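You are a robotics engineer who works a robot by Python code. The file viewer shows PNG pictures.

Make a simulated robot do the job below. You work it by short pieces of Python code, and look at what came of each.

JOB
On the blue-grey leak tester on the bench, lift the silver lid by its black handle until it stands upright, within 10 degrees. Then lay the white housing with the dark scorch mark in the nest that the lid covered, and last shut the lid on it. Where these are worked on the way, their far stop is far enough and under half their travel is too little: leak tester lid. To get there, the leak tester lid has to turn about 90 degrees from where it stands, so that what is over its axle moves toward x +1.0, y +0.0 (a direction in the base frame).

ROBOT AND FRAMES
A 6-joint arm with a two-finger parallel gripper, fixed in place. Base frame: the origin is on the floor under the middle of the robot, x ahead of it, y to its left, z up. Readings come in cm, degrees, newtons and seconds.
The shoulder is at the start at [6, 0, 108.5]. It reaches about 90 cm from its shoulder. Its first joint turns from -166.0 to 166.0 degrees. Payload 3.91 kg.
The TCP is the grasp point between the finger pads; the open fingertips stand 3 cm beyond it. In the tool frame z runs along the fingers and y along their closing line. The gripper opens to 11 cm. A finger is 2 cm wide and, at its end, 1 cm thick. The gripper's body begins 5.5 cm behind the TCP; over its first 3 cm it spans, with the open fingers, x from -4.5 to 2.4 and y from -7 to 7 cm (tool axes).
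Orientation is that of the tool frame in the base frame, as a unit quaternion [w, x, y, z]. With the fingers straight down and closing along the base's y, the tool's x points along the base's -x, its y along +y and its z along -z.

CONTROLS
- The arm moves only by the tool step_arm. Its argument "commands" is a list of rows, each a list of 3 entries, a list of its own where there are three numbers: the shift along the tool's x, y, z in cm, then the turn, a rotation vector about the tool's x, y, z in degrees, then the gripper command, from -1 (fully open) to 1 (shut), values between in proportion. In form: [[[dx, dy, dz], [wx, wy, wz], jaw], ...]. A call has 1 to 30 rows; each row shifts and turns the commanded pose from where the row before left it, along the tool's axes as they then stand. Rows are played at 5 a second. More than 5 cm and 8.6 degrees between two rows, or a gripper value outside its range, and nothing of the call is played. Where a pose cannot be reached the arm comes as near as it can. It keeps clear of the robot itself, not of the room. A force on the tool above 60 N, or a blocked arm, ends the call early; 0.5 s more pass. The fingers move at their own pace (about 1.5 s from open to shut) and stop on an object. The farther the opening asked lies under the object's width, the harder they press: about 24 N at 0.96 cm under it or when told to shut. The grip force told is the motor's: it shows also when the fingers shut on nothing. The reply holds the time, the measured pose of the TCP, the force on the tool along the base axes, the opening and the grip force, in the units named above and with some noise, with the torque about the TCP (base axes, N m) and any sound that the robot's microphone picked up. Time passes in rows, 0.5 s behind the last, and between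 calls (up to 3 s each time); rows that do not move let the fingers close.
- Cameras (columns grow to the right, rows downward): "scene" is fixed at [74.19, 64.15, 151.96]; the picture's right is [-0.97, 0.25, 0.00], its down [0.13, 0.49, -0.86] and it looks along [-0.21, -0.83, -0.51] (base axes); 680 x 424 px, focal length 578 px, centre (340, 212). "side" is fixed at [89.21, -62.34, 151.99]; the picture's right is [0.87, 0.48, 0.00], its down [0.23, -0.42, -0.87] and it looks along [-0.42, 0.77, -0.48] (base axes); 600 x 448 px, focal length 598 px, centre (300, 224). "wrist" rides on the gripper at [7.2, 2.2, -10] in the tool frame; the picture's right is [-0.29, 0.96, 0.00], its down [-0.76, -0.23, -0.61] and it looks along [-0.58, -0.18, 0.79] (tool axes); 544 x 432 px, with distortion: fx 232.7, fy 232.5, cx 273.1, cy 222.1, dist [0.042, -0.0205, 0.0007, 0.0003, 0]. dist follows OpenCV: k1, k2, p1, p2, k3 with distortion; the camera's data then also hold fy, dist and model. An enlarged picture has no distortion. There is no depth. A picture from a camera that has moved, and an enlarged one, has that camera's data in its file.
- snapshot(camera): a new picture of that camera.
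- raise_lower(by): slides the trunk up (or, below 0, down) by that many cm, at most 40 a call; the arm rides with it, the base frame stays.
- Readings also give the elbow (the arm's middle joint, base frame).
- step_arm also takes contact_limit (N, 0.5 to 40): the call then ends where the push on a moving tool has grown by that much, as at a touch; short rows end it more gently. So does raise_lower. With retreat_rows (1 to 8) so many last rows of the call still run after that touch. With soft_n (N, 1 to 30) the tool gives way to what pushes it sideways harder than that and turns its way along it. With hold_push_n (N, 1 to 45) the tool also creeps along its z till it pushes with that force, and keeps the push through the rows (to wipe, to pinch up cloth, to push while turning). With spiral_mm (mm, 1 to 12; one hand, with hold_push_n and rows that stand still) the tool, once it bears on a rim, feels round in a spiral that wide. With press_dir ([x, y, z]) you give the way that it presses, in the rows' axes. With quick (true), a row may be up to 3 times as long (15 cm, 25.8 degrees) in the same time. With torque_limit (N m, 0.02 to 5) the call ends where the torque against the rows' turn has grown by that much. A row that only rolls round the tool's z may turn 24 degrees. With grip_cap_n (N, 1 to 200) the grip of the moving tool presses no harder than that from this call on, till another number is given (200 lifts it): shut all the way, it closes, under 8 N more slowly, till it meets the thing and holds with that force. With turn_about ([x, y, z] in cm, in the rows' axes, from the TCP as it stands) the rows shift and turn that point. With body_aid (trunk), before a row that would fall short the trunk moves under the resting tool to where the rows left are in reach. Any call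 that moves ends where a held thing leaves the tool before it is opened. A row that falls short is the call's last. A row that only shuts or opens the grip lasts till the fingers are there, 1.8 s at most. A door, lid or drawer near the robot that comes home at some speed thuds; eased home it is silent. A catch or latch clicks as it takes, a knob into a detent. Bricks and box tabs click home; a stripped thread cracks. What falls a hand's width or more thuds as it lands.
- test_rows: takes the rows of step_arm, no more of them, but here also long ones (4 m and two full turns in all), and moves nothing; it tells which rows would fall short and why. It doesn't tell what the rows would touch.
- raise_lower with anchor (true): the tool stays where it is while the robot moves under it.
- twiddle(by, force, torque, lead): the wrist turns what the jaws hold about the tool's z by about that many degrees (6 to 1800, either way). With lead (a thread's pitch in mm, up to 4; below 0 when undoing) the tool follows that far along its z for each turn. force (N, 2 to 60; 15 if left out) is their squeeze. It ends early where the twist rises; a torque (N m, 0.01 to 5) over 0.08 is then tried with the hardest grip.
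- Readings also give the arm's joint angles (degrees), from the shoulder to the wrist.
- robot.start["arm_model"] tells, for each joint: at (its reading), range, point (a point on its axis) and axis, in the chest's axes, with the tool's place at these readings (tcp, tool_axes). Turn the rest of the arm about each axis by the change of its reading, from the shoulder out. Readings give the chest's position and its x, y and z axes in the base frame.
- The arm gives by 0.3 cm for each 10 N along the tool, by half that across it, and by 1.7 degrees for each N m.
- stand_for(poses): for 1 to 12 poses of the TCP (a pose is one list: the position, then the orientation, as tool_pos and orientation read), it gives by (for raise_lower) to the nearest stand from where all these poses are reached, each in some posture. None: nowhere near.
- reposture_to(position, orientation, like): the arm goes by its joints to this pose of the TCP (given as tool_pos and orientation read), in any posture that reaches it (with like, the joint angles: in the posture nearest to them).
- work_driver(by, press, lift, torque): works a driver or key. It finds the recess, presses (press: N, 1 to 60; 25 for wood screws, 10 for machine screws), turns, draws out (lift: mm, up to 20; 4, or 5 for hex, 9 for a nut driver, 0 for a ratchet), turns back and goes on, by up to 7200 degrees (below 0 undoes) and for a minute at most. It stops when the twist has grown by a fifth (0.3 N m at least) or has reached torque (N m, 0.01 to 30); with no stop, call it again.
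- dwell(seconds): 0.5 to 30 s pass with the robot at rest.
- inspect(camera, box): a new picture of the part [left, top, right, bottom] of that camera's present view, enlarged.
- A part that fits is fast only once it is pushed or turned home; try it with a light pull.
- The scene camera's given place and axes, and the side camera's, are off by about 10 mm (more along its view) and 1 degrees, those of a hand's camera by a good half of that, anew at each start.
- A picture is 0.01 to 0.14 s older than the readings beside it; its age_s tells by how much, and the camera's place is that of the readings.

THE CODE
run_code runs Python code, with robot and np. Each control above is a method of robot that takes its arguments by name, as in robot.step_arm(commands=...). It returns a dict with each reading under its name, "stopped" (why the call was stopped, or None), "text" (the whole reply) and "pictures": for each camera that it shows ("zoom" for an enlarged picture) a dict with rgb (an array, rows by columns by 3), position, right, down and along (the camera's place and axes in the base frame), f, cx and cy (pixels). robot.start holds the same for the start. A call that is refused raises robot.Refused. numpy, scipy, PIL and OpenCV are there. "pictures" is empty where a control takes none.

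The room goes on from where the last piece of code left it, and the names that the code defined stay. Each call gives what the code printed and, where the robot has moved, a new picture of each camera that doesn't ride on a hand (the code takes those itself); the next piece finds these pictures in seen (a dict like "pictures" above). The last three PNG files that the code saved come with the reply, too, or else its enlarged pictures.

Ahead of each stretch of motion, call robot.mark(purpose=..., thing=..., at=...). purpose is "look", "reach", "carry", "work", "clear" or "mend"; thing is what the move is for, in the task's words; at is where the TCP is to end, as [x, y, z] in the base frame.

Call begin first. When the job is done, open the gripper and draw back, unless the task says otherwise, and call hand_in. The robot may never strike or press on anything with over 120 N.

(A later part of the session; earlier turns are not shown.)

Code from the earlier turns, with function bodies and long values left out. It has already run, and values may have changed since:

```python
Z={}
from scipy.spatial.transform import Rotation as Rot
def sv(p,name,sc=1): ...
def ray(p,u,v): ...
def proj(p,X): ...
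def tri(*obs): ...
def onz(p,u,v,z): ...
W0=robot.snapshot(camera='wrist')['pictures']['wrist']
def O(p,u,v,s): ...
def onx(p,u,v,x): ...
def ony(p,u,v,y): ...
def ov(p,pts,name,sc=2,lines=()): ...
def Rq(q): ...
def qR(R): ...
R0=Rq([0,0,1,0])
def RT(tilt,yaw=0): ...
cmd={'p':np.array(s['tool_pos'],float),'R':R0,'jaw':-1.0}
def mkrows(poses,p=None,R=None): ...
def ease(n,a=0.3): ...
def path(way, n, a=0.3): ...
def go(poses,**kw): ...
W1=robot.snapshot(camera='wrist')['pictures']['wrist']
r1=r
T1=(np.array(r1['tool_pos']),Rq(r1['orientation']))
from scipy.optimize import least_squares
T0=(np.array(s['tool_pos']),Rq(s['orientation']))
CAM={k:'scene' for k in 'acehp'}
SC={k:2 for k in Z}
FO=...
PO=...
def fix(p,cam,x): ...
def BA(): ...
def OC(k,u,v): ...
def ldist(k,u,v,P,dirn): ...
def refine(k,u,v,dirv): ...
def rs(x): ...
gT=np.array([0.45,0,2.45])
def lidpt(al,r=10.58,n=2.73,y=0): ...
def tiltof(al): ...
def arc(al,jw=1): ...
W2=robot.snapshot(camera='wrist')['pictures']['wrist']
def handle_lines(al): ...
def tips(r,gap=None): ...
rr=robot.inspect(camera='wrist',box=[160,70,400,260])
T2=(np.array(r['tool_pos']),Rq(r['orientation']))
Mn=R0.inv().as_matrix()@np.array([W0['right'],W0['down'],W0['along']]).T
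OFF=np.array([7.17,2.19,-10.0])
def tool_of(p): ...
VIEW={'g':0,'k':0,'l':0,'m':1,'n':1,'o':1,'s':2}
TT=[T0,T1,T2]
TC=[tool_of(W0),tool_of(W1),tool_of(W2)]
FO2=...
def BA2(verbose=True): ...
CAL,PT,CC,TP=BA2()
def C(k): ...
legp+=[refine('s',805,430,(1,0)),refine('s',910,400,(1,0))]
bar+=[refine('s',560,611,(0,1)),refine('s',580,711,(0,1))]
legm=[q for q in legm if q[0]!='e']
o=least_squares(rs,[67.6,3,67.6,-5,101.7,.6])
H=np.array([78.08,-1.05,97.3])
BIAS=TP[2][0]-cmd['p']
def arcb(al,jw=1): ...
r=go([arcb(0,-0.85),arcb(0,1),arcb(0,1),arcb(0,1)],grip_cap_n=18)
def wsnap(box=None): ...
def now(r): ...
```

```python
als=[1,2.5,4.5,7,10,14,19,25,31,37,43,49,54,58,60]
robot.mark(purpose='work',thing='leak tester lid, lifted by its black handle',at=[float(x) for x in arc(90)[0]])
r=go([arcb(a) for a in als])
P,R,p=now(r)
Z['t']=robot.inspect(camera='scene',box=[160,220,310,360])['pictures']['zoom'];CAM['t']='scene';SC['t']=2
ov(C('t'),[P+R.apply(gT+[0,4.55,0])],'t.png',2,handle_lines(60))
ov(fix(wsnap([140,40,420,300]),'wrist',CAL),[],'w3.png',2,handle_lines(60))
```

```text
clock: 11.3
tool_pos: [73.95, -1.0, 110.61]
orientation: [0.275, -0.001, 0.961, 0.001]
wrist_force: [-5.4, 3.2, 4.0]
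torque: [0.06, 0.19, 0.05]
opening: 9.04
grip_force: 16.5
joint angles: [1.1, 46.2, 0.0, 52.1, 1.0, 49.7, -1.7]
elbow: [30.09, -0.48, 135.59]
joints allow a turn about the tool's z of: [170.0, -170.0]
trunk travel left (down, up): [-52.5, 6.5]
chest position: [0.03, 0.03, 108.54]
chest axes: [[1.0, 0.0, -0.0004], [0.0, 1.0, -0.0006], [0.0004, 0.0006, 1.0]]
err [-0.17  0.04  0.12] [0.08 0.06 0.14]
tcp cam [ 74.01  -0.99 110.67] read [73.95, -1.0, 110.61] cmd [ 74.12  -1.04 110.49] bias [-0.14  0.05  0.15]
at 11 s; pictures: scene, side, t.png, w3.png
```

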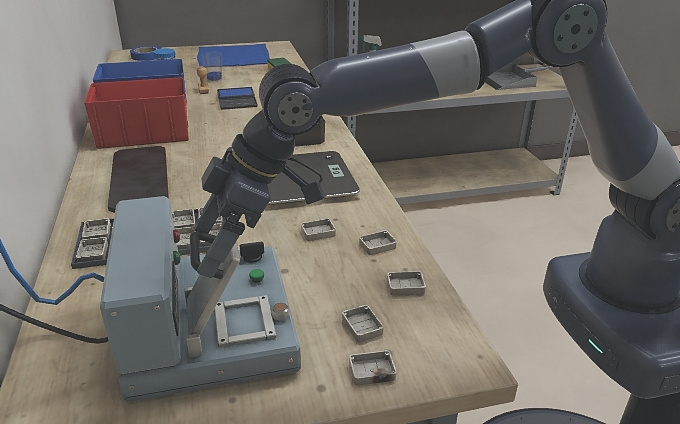

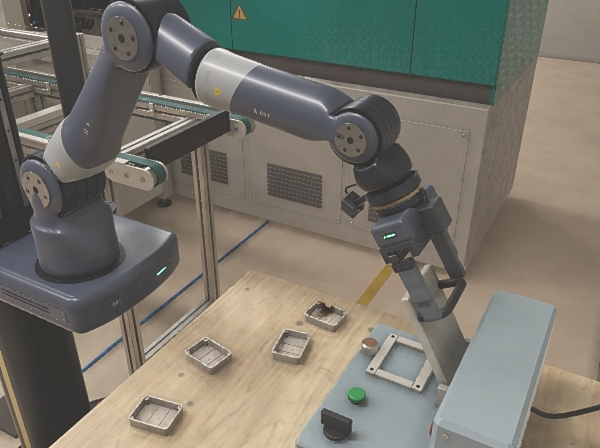

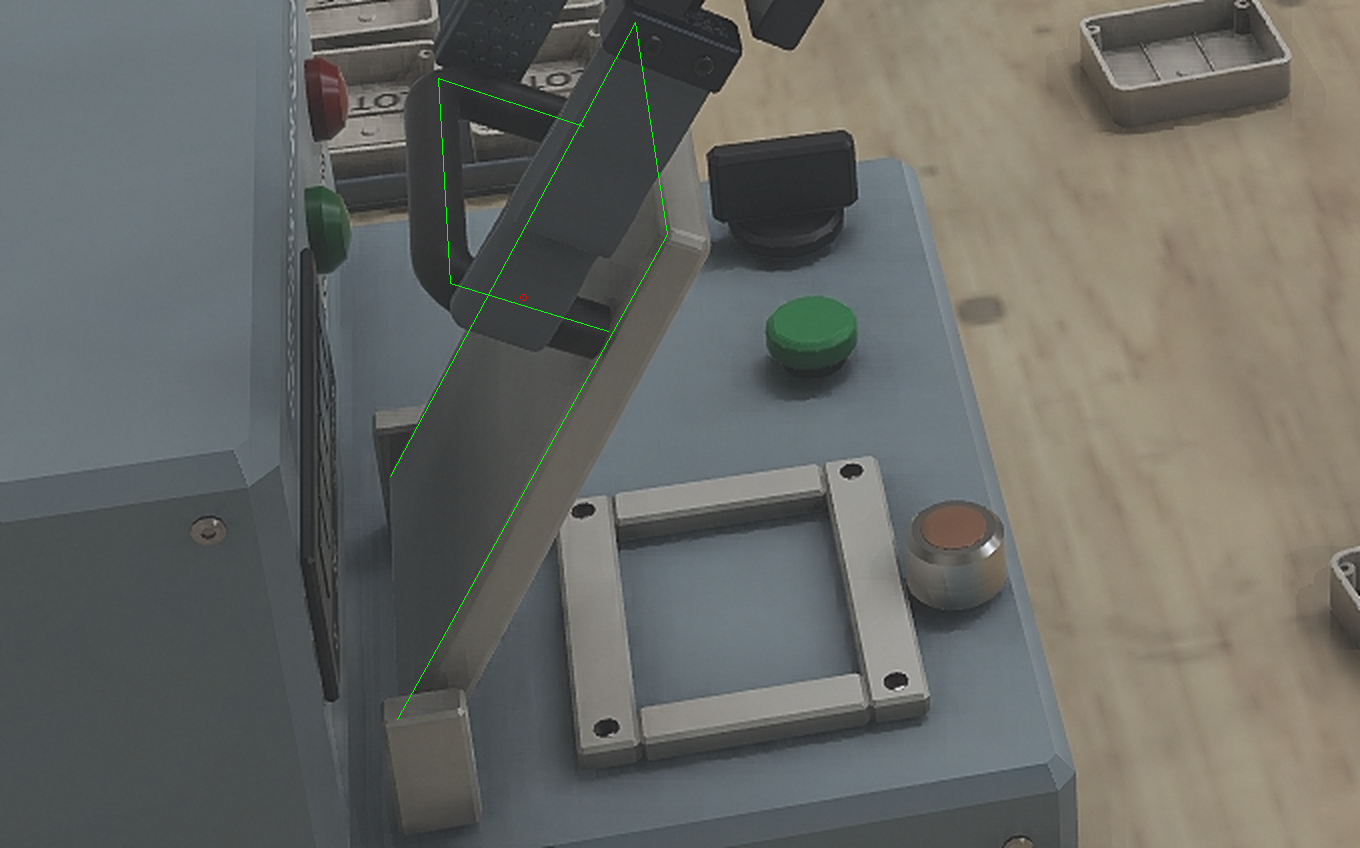

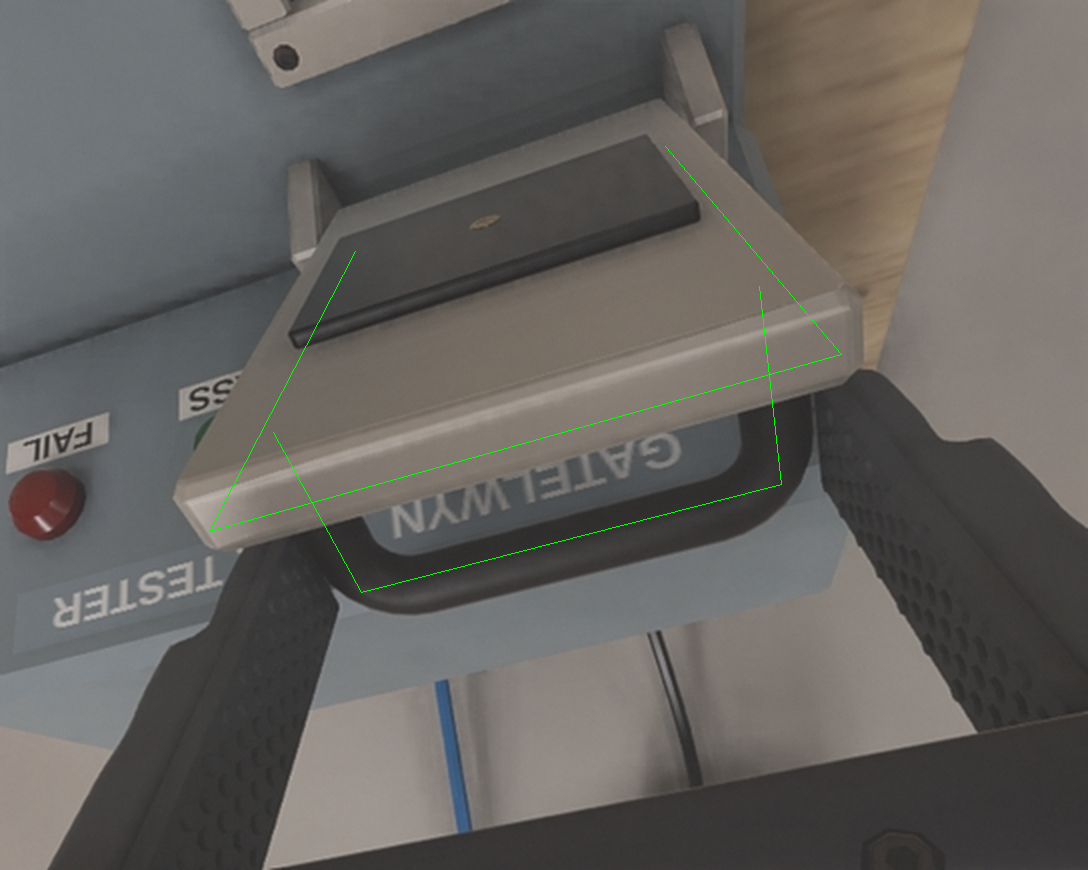

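```python
Z['u']=wsnap([140,40,420,300]);CAM['u']='wrist';SC['u']=2
Z['v']=robot.inspect(camera='side',box=[380,250,490,360])['pictures']['zoom'];CAM['v']='side';SC['v']=2
Z['w']=robot.inspect(camera='scene',box=[175,220,255,300])['pictures']['zoom'];CAM['w']='scene';SC['w']=2
ov(C('v'),tips(r),'v.png',2,handle_lines(60));ov(C('w'),tips(r),'w.png',2,handle_lines(60));sv(Z['u'],'u.png',2)
print([(proj(C('u'),X)*2).round(0) for X in handle_lines(60)[1]])
```

```text
[array([665., 146.]), array([841., 354.]), array([209., 531.]), array([355., 251.])]
at 11 s; pictures: v.png, w.png, u.png
```

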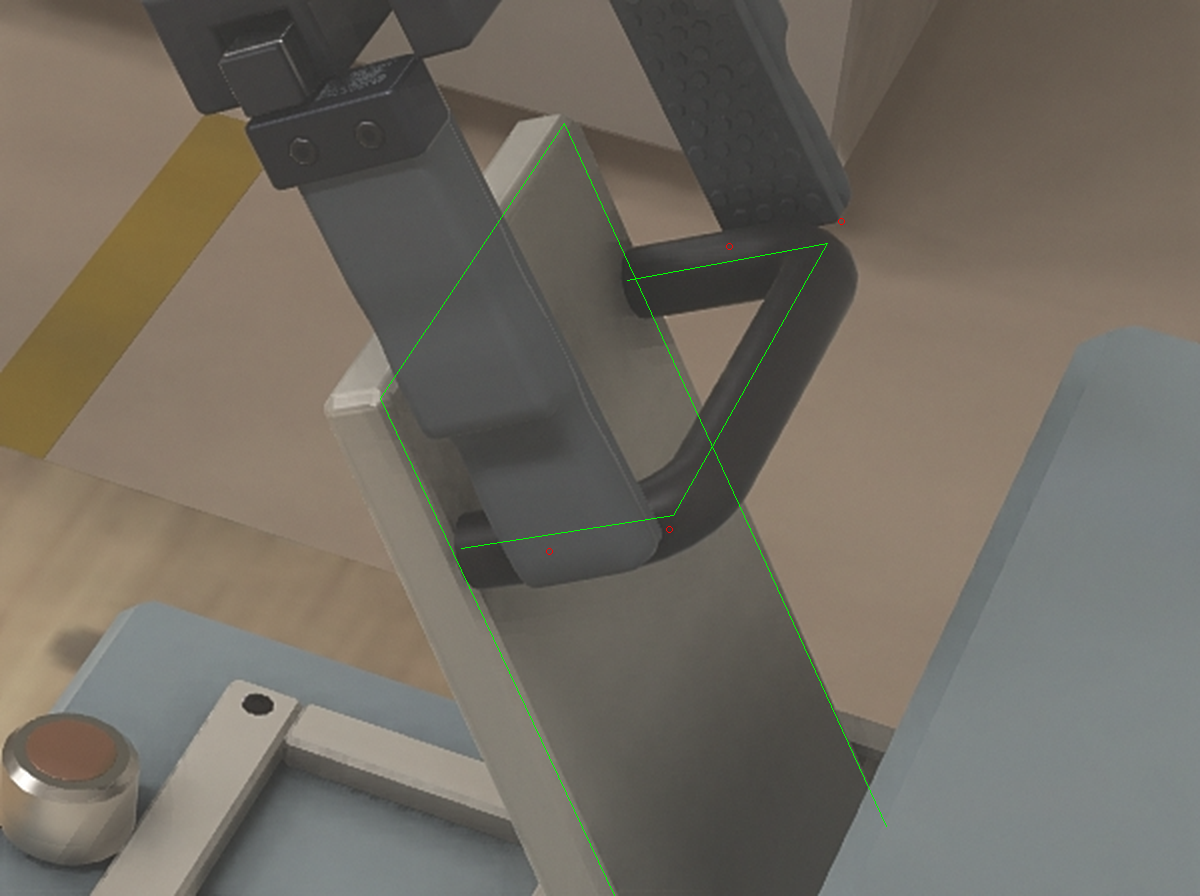

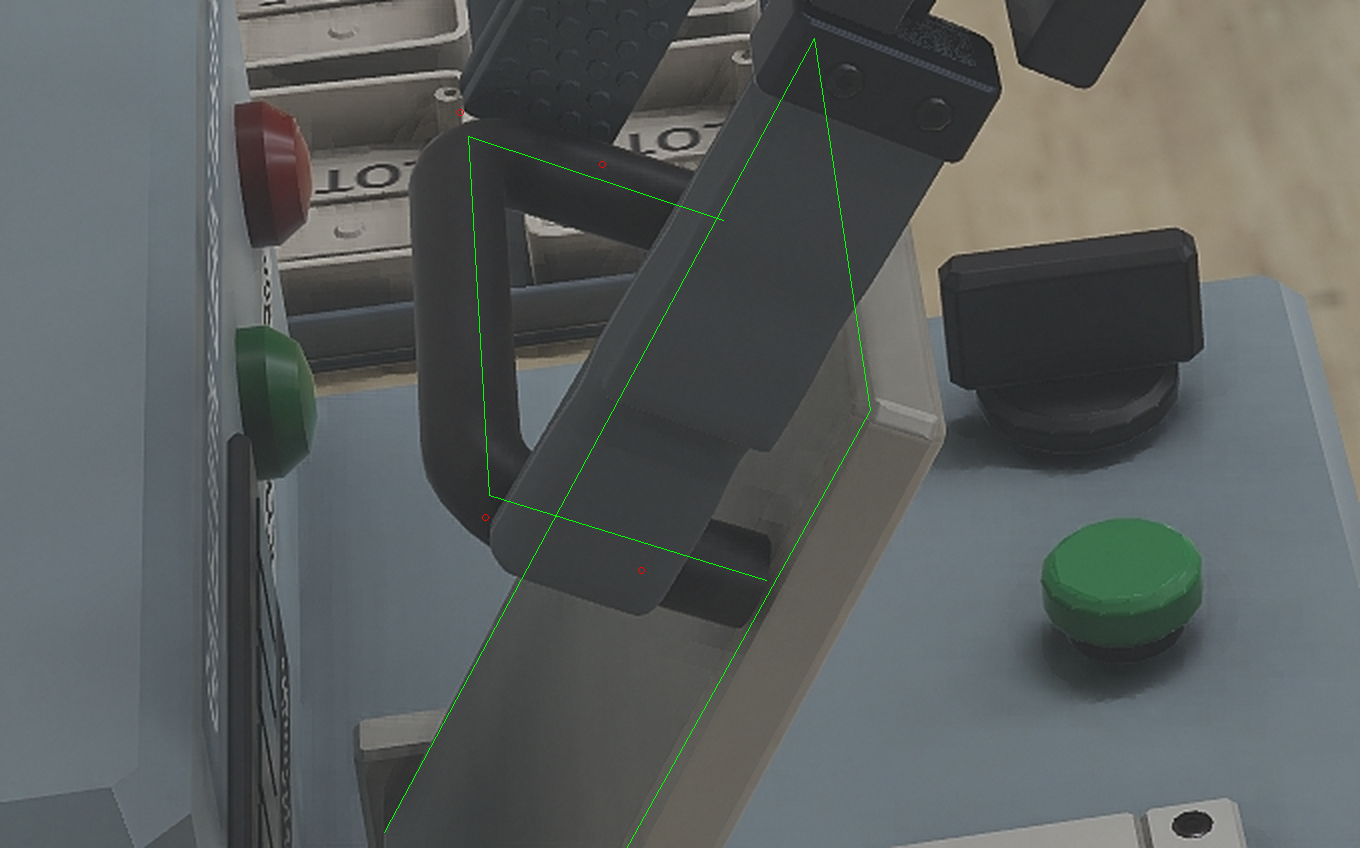

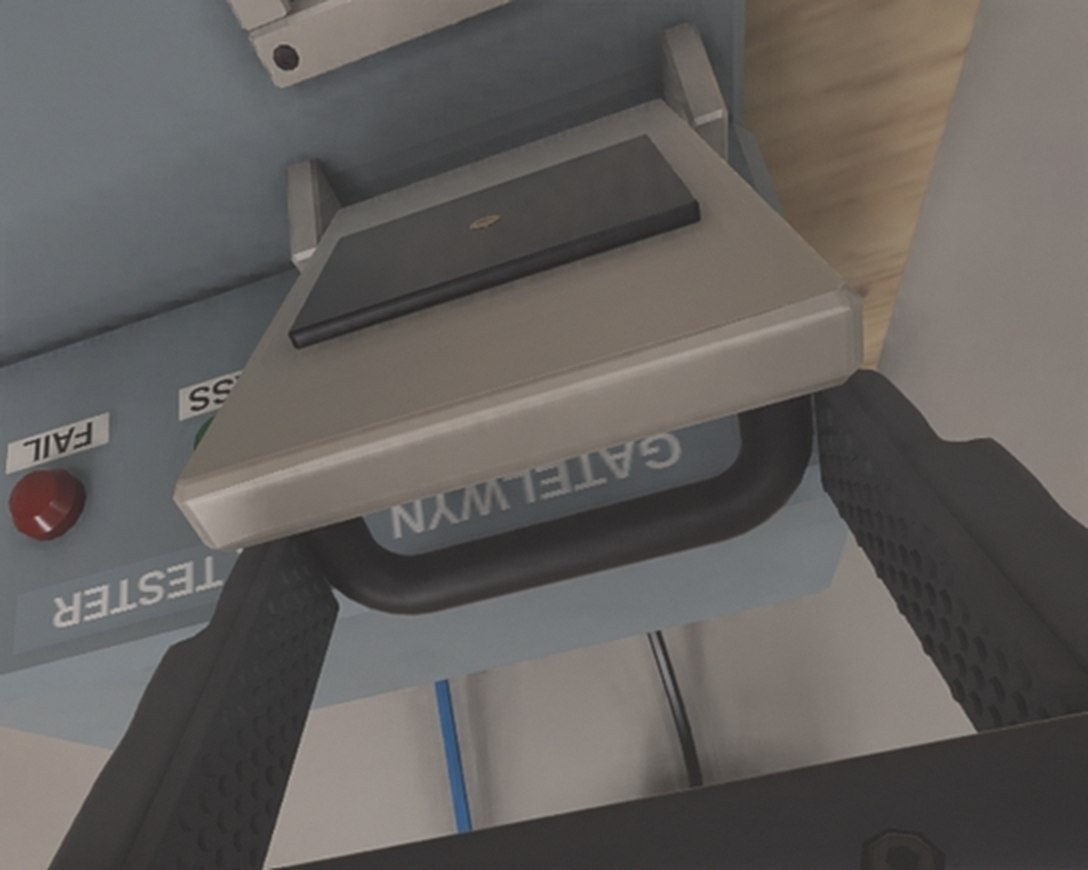

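```python
def arci(al,inw,jw=1):
    p,R,_=arcb(al);a=np.radians(al)
    return (p-inw*np.array([-np.cos(a),0,np.sin(a)]),R,jw)
def where(P,R,al):
    # pad's tip corners in the lid's frame (r along the lid from the hinge, n off it)
    a=np.radians(al);er=np.array([-np.cos(a),0,np.sin(a)]);en=np.array([np.sin(a),0,np.cos(a)])
    for nm,g in(('lower corner',[1,0,3]),('upper corner',[-1,0,3])):
        X=P+R.apply(g);print(nm,X.round(2),'past the leg axis',round(10.55-(X-H)@er,2),'over lid',round((X-H)@en-.53,2))
where(P,R,60.7)
r=go([arci(a,w) for a,w in zip([61.5,64,67,70,73,75,76],[.2,.35,.45,.45,.45,.45,.45])],grip_cap_n=10)
P,R,p=now(r);where(P,R,76.5)
Z['v']=robot.inspect(camera='side',box=[400,245,510,355])['pictures']['zoom']
Z['w']=robot.inspect(camera='scene',box=[155,215,235,295])['pictures']['zoom']
def tips2(P,R,gp=4.55): return [P+R.apply([dx,dy*gp,3]) for dx in(-1,1) for dy in(-1,1)]
ov(C('v'),tips2(P,R),'v.png',2,handle_lines(76));ov(C('w'),tips2(P,R),'w.png',2,handle_lines(76))
```

```text
lower corner [ 74.72  -0.99 107.57] past the leg axis -0.05 over lid 1.56
upper corner [ 76.42  -0.99 108.62] past the leg axis -0.14 over lid 3.56
clock: 13.0
tool_pos: [77.31, -1.01, 110.64]
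orientation: [0.267, 0.0, 0.964, 0.001]
wrist_force: [-1.7, 2.2, 6.3]
torque: [0.14, 0.05, 0.03]
opening: 9.05
grip_force: 9.7
joint angles: [1.0, 52.9, 0.0, 39.6, 0.8, 56.4, -1.4]
elbow: [33.01, -0.56, 132.64]
joints allow a turn about the tool's z of: [170.0, -170.0]
trunk travel left (down, up): [-52.5, 6.5]
chest position: [0.05, 0.03, 108.54]
chest axes: [[1.0, 0.0, -0.0006], [0.0, 1.0, -0.0006], [0.0006, 0.0006, 1.0]]
err [0.02 0.03 0.17] [ 0.11 -0.03  0.03]
tcp cam [ 77.31  -1.06 110.68] read [77.31, -1.01, 110.64] cmd [ 77.29  -1.04 110.47] bias [0.02 0.01 0.19]
lower corner [ 78.    -1.03 107.57] past the leg axis 0.54 over lid 1.79
upper corner [ 79.71  -1.03 108.6 ] past the leg axis -0.06 over lid 3.7
at 13 s; pictures: scene, side, v.png, w.png
```

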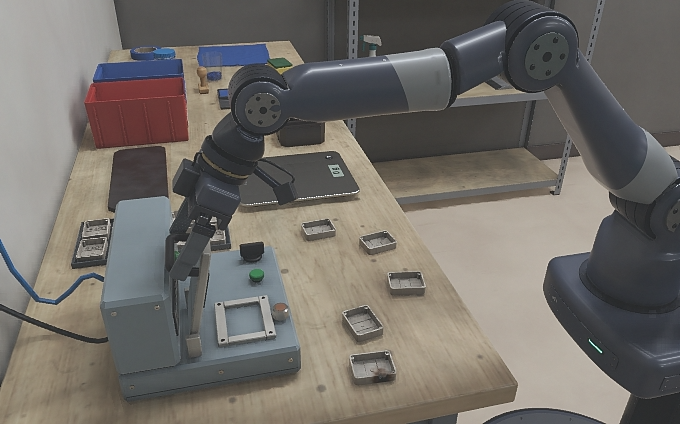

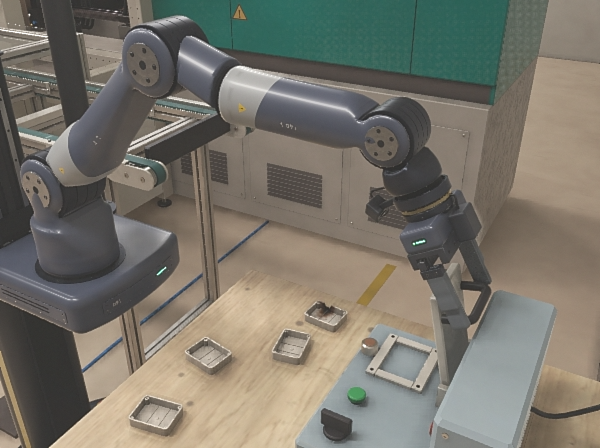

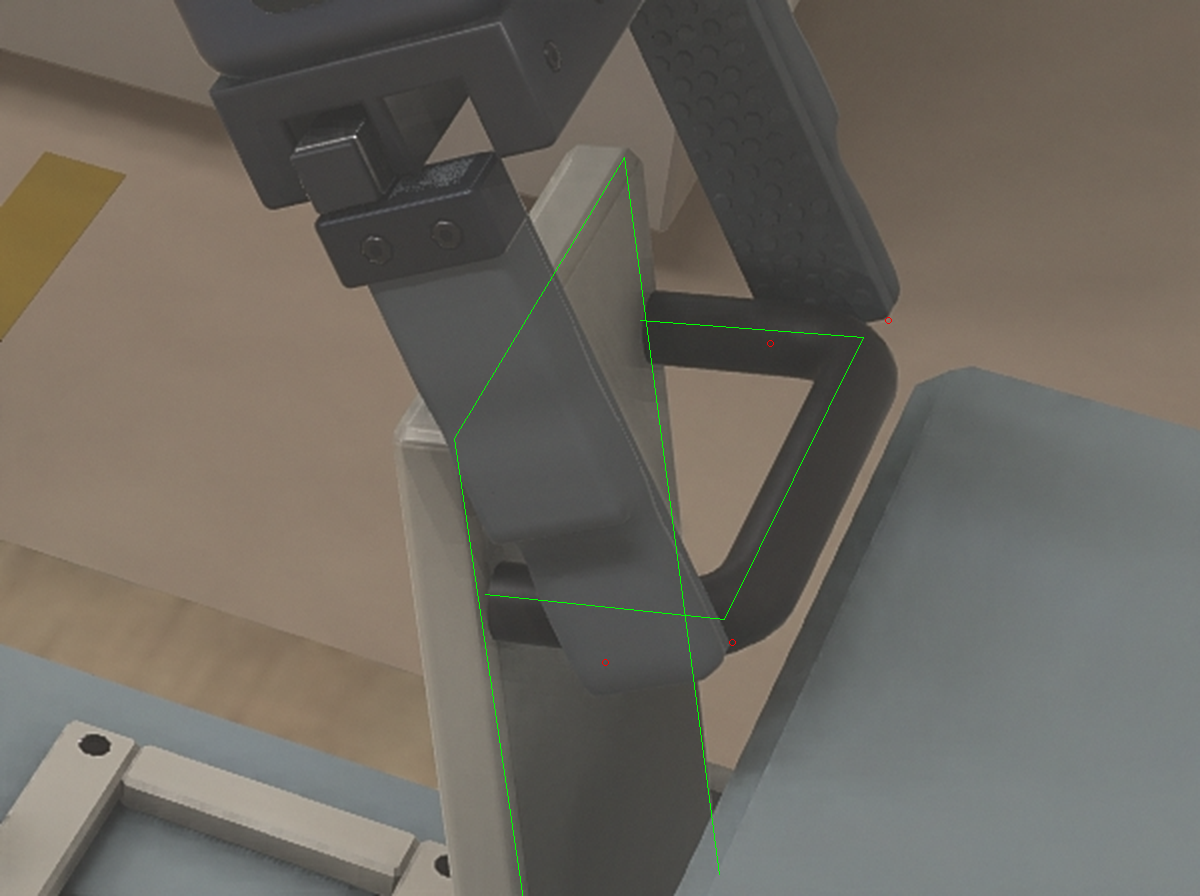

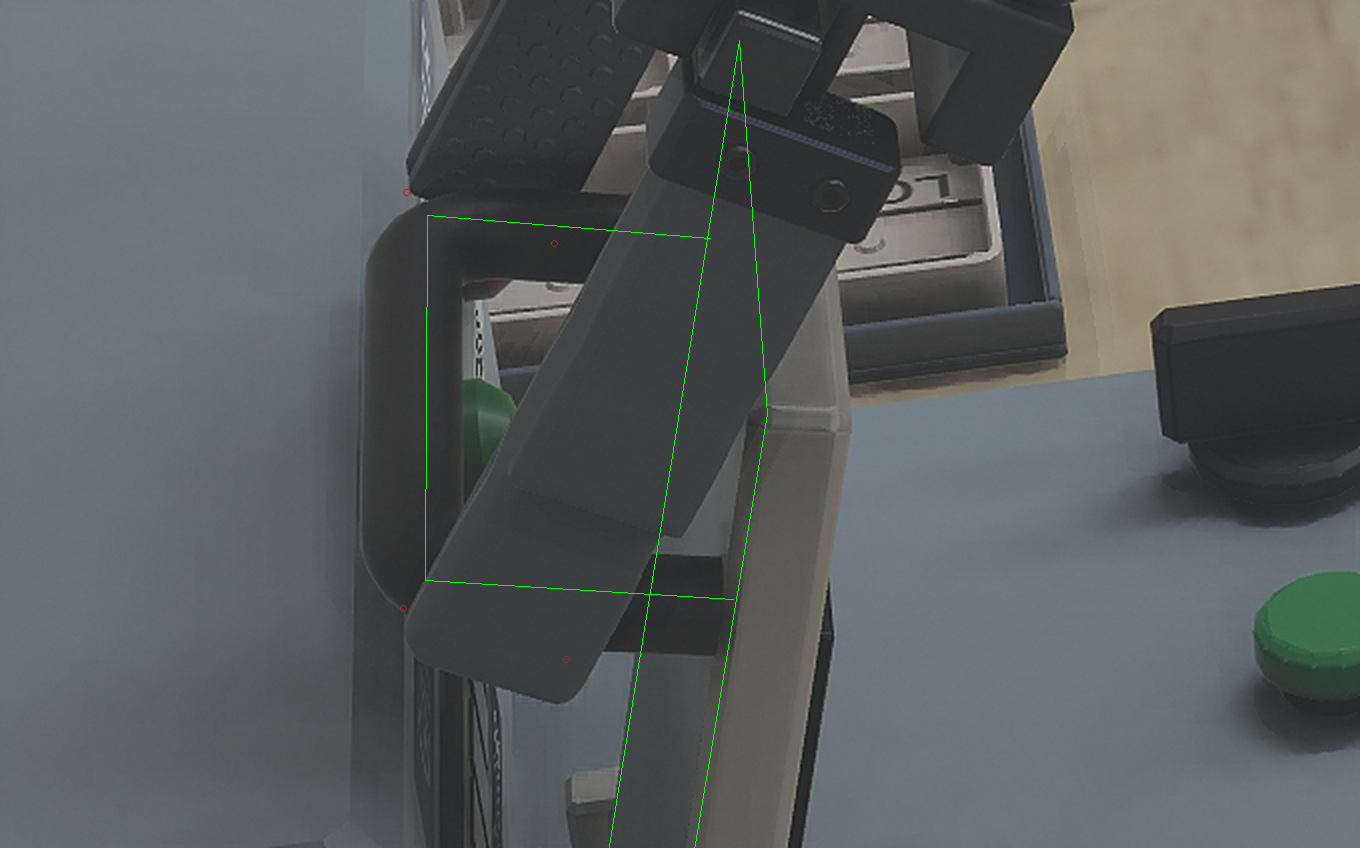

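```python
r=go([arci(a,w) for a,w in zip([77.5,79.5,81.5,83.5,85.5,87,88,88.7],[.45,.4,.35,.3,.25,.2,.2,.2])],contact_limit=8)
P,R,p=now(r);where(P,R,90)
Z['v']=robot.inspect(camera='side',box=[420,245,530,355])['pictures']['zoom']
Z['w']=robot.inspect(camera='scene',box=[135,215,245,325])['pictures']['zoom']
ov(C('v'),tips2(P,R),'v.png',2,handle_lines(90));ov(C('w'),tips2(P,R),'w.png',2,handle_lines(90))
Z['x']=wsnap([130,0,420,230]);CAM['x']='wrist';SC['x']=2;ov(C('x'),[],'x.png',2,handle_lines(90))
```

```text
clock: 15.1
tool_pos: [79.69, -1.0, 110.49]
orientation: [0.259, 0.0, 0.966, 0.001]
wrist_force: [-1.6, 2.1, 4.8]
torque: [0.13, 0.09, 0.16]
opening: 9.05
grip_force: 9.6
joint angles: [1.0, 58.9, 0.0, 28.7, 0.8, 62.5, -1.3]
elbow: [35.84, -0.19, 129.82]
joints allow a turn about the tool's z of: [170.0, -170.0]
trunk travel left (down, up): [-52.5, 6.5]
chest position: [0.08, 0.02, 108.54]
chest axes: [[1.0, -0.0001, -0.0009], [0.0001, 1.0, -0.0006], [0.0009, 0.0006, 1.0]]
err [0.07 0.04 0.06] [0.11 0.07 0.03]
tcp cam [ 79.76  -1.03 110.32] read [79.69, -1.0, 110.49] cmd [ 79.62  -1.04 110.43] bias [ 0.1   0.03 -0.03]
lower corner [ 80.35  -1.   107.31] past the leg axis 0.54 over lid 1.74
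upper corner [ 82.08  -1.   108.3 ] past the leg axis -0.45 over lid 3.47
at 15 s; pictures: scene, side, v.png, w.png, x.png
```

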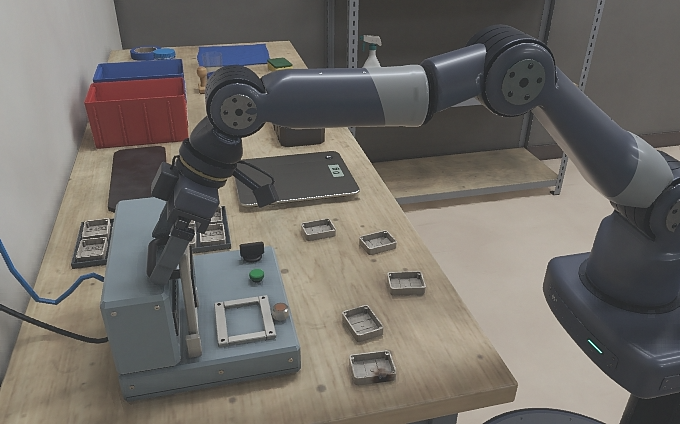

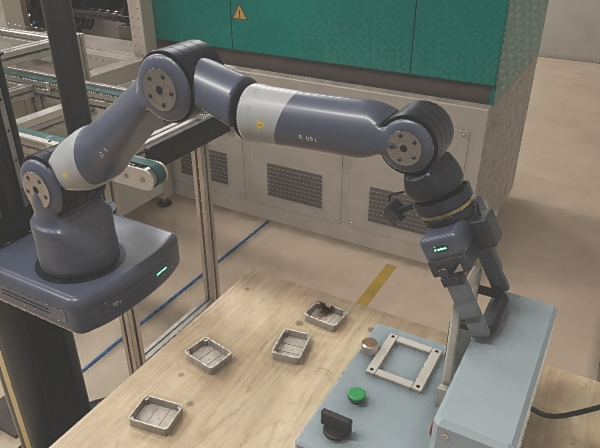

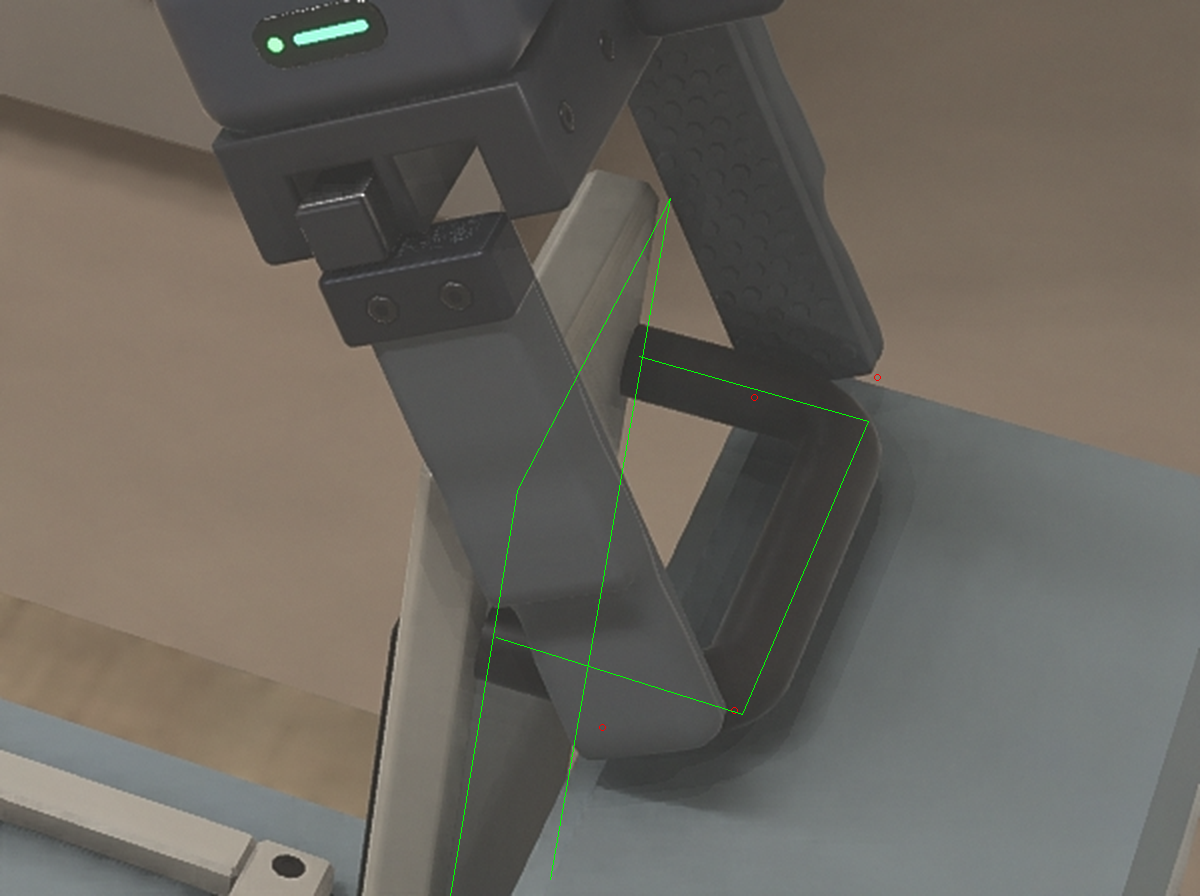

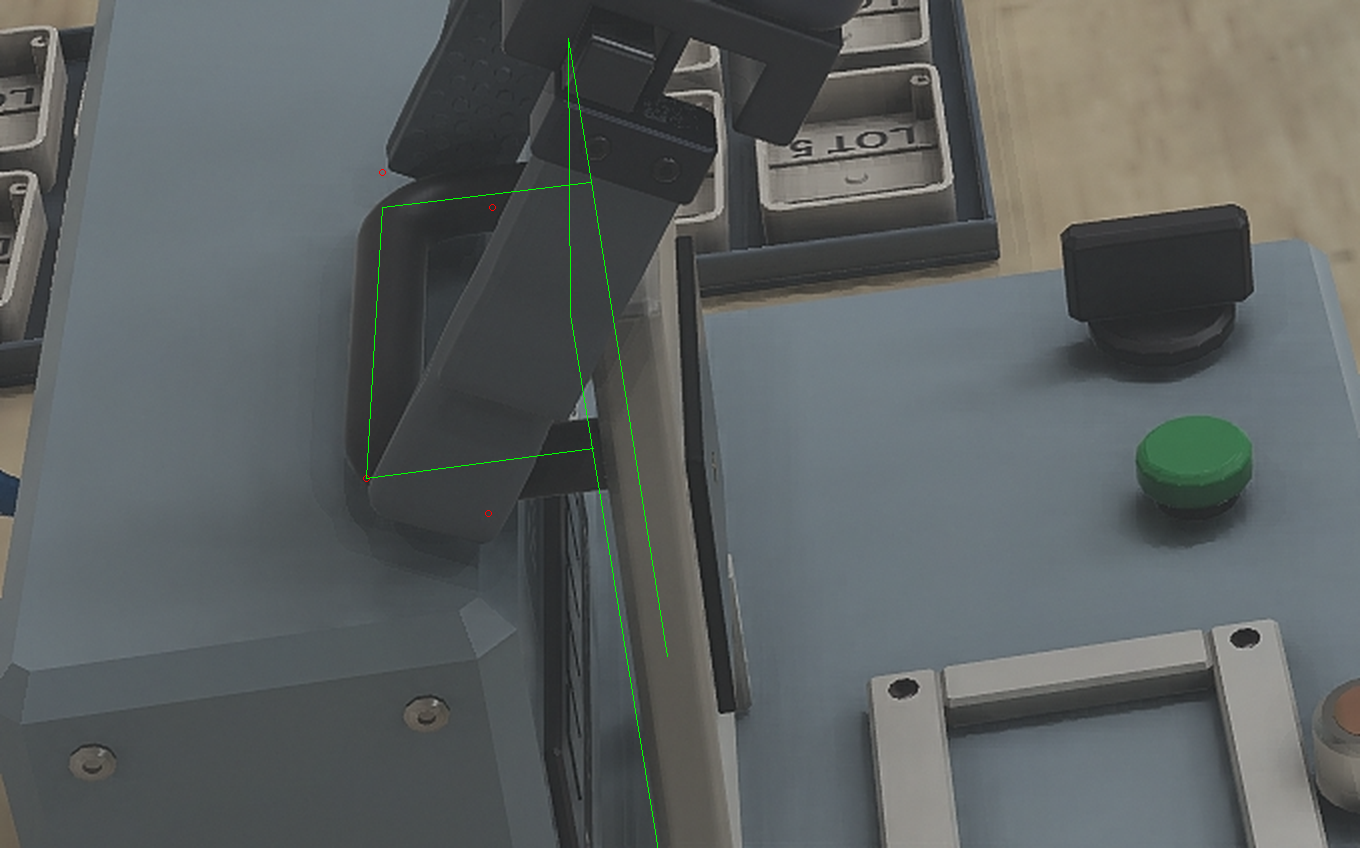

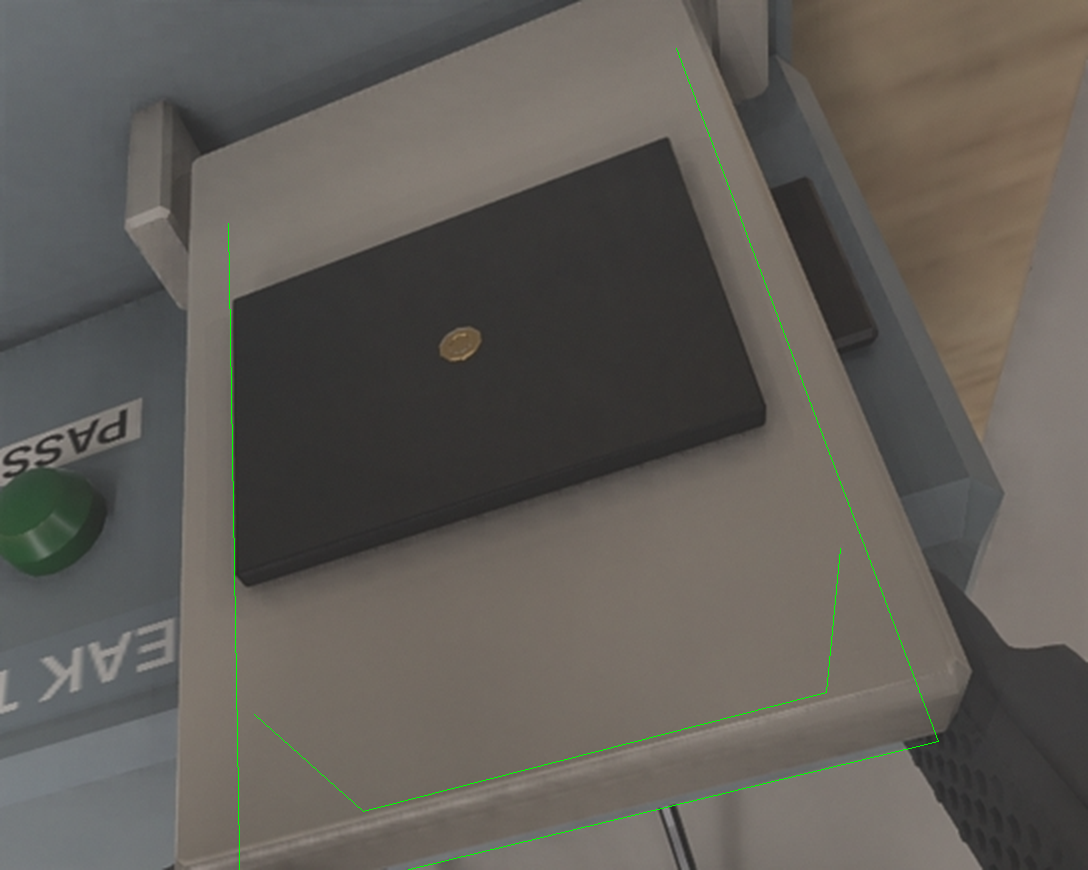

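```python
def zoom(k,cam,box):
    Z[k]=robot.inspect(camera=cam,box=box)['pictures']['zoom'];CAM[k]=cam;SC[k]=2;CC.pop(k,None);sv(Z[k],k+'.png',2);return Z[k]
P90,R90=P,R;CMD90=dict(cmd)
zoom('n1','scene',[205,285,300,355]);zoom('n2','side',[355,325,450,400]);zoom('n3','scene',[335,335,415,395])
```

```text
at 15 s; pictures: n1.png, n2.png, n3.png
```

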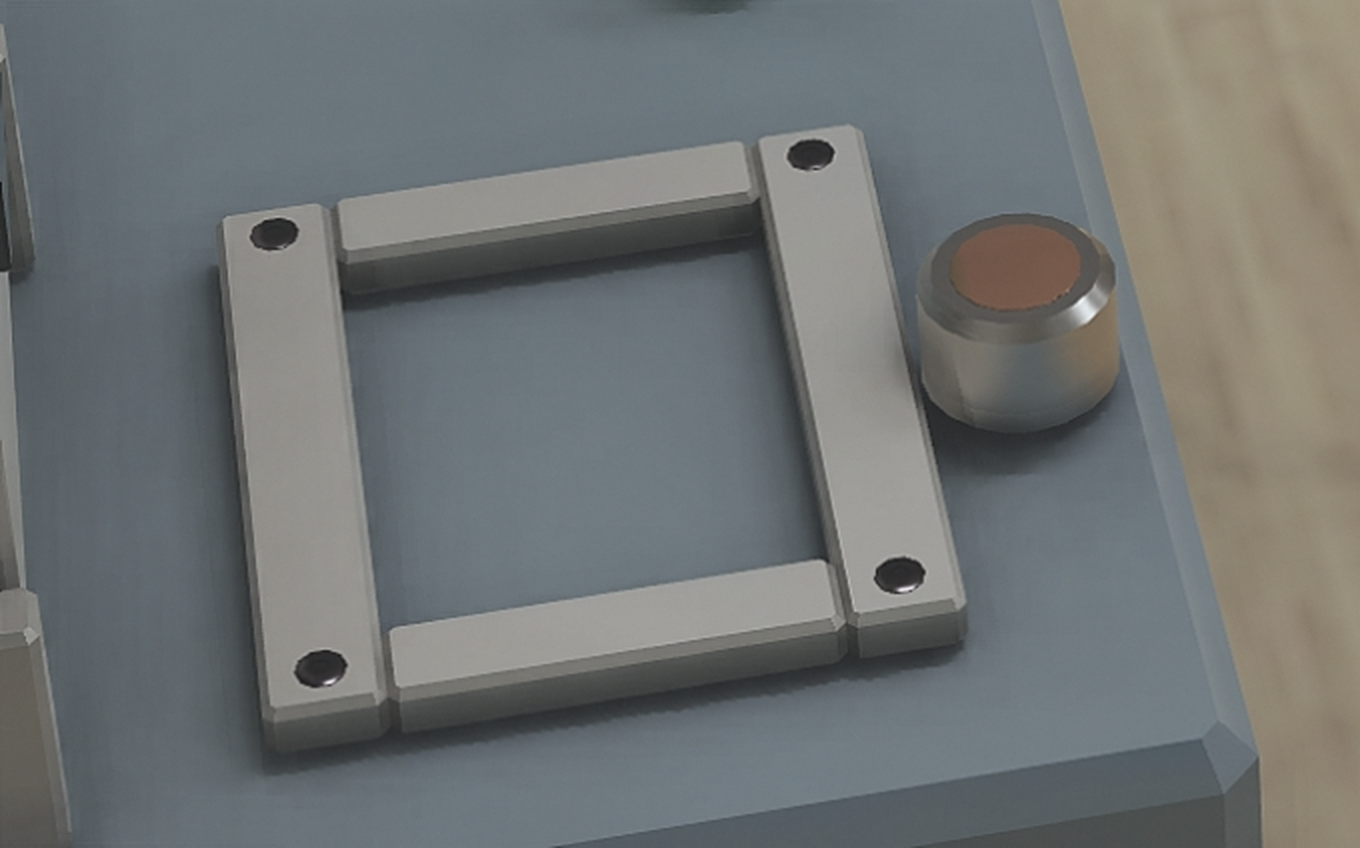

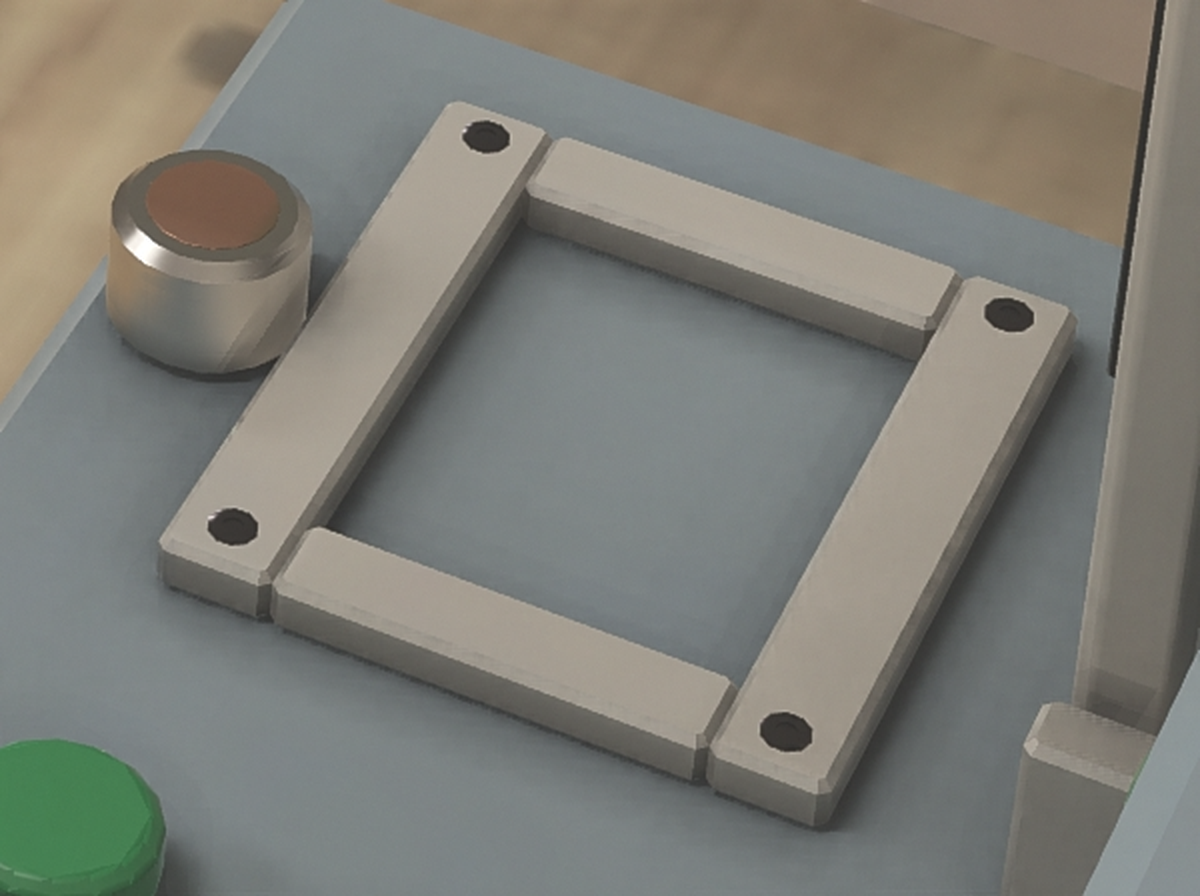

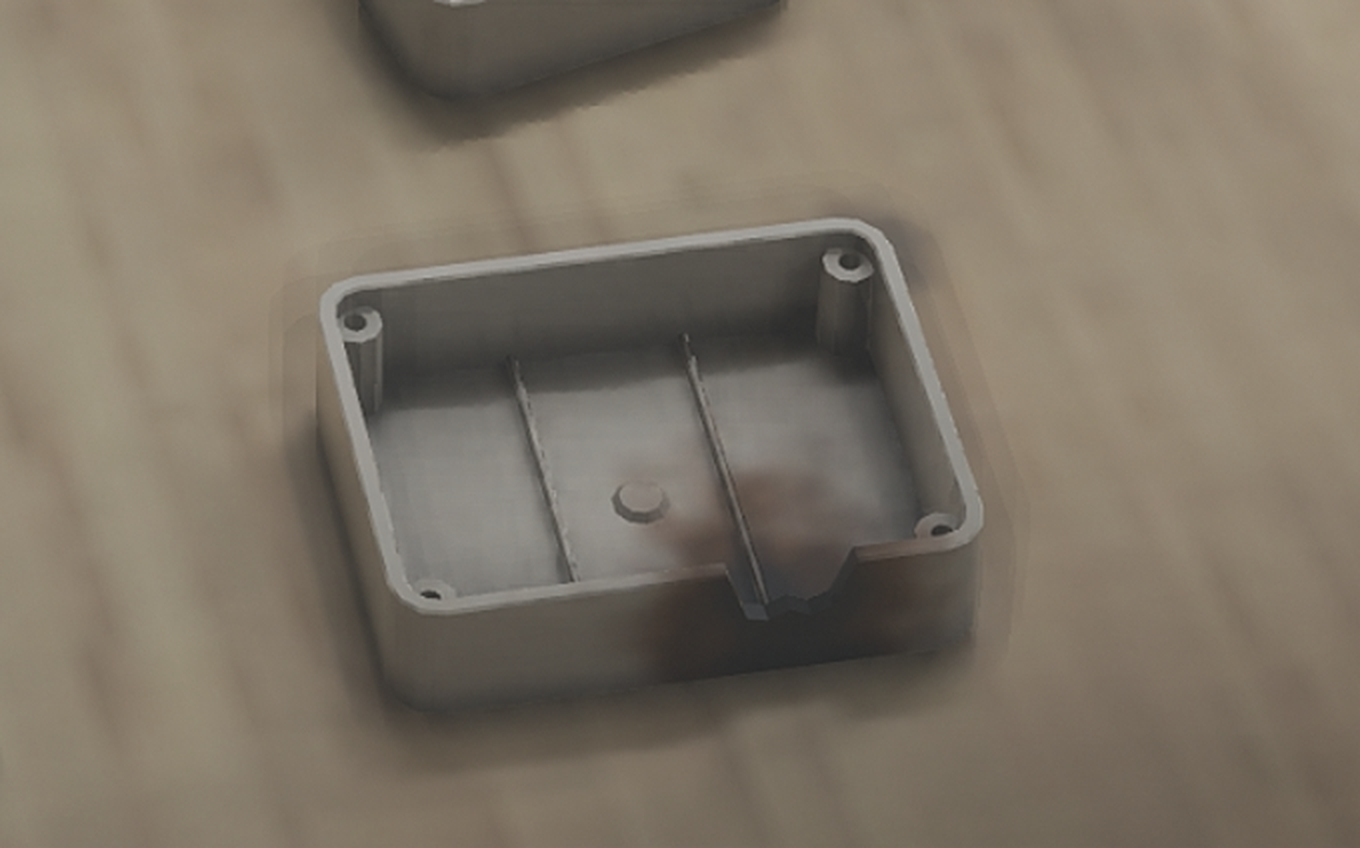

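```python
def T2v(a,b): return tri(OC('n1',*a),OC('n2',*b))
scr={'+x-y':T2v((274,234),(786,731)),'-x-y':T2v((811,154),(233,526)),'-x+y':T2v((899,575),(486,136)),'+x+y':T2v((320,668),(1008,314))}
for k,v in scr.items():print(k,v)
print('wrist screw',onz(*OC('u',286,57),95.4))
NC=np.mean([v[0] for v in scr.values()],0);print('nest centre',NC)
print('-y bar top inner corners',T2v((345,251),(728,678)),T2v((748,190),(313,531)))
print('+y bar top inner corners',T2v((391,628),(926,317)),T2v((826,560),(530,180)))
print('-y bar outer',T2v((339,200),(697,735)),T2v((742,143),(279,578)))
print('magnet top',T2v((1014,266),(213,203)))
yy=scr['+x-y'][0][1]
print('wall heights',ony(*OC('n1',600,660),3.45),ony(*OC('n1',600,703),3.45),ony(*OC('n2',500,660),-5.55),ony(*OC('n2',500,708),-5.55))
zoom('n4','side',[295,295,360,340])
zoom('n5','scene',[290,205,440,345])
```

```text
+x-y (array([74.31, -4.92, 95.64]), [0.01, 0.01])
-x-y (array([67.71, -4.93, 95.66]), [0.01, 0.01])
-x+y (array([67.71,  2.86, 95.66]), [0.01, 0.01])
+x+y (array([74.3 ,  2.86, 95.64]), [0.01, 0.01])
wrist screw [74.58 -4.99 95.4 ]
nest centre [71.0075 -1.0325 95.65  ]
-y bar top inner corners (array([73.48, -4.44, 95.62]), [0.02, 0.02]) (array([68.54, -4.5 , 95.6 ]), [0.03, 0.03])
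+y bar top inner corners (array([73.47,  2.36, 95.62]), [0.01, 0.01]) (array([68.48,  2.39, 95.63]), [0.02, 0.02])
-y bar outer (array([73.48, -5.43, 95.62]), [0.02, 0.02]) (array([68.5 , -5.41, 95.62]), [0.03, 0.03])
magnet top (array([65.72, -1.04, 96.68]), [0.01, 0.01])
wall heights [71.21  3.45 95.64] [71.26  3.45 94.99] [71.18 -5.55 95.76] [71.24 -5.55 95.07]
at 15 s; pictures: n4.png, n5.png
```

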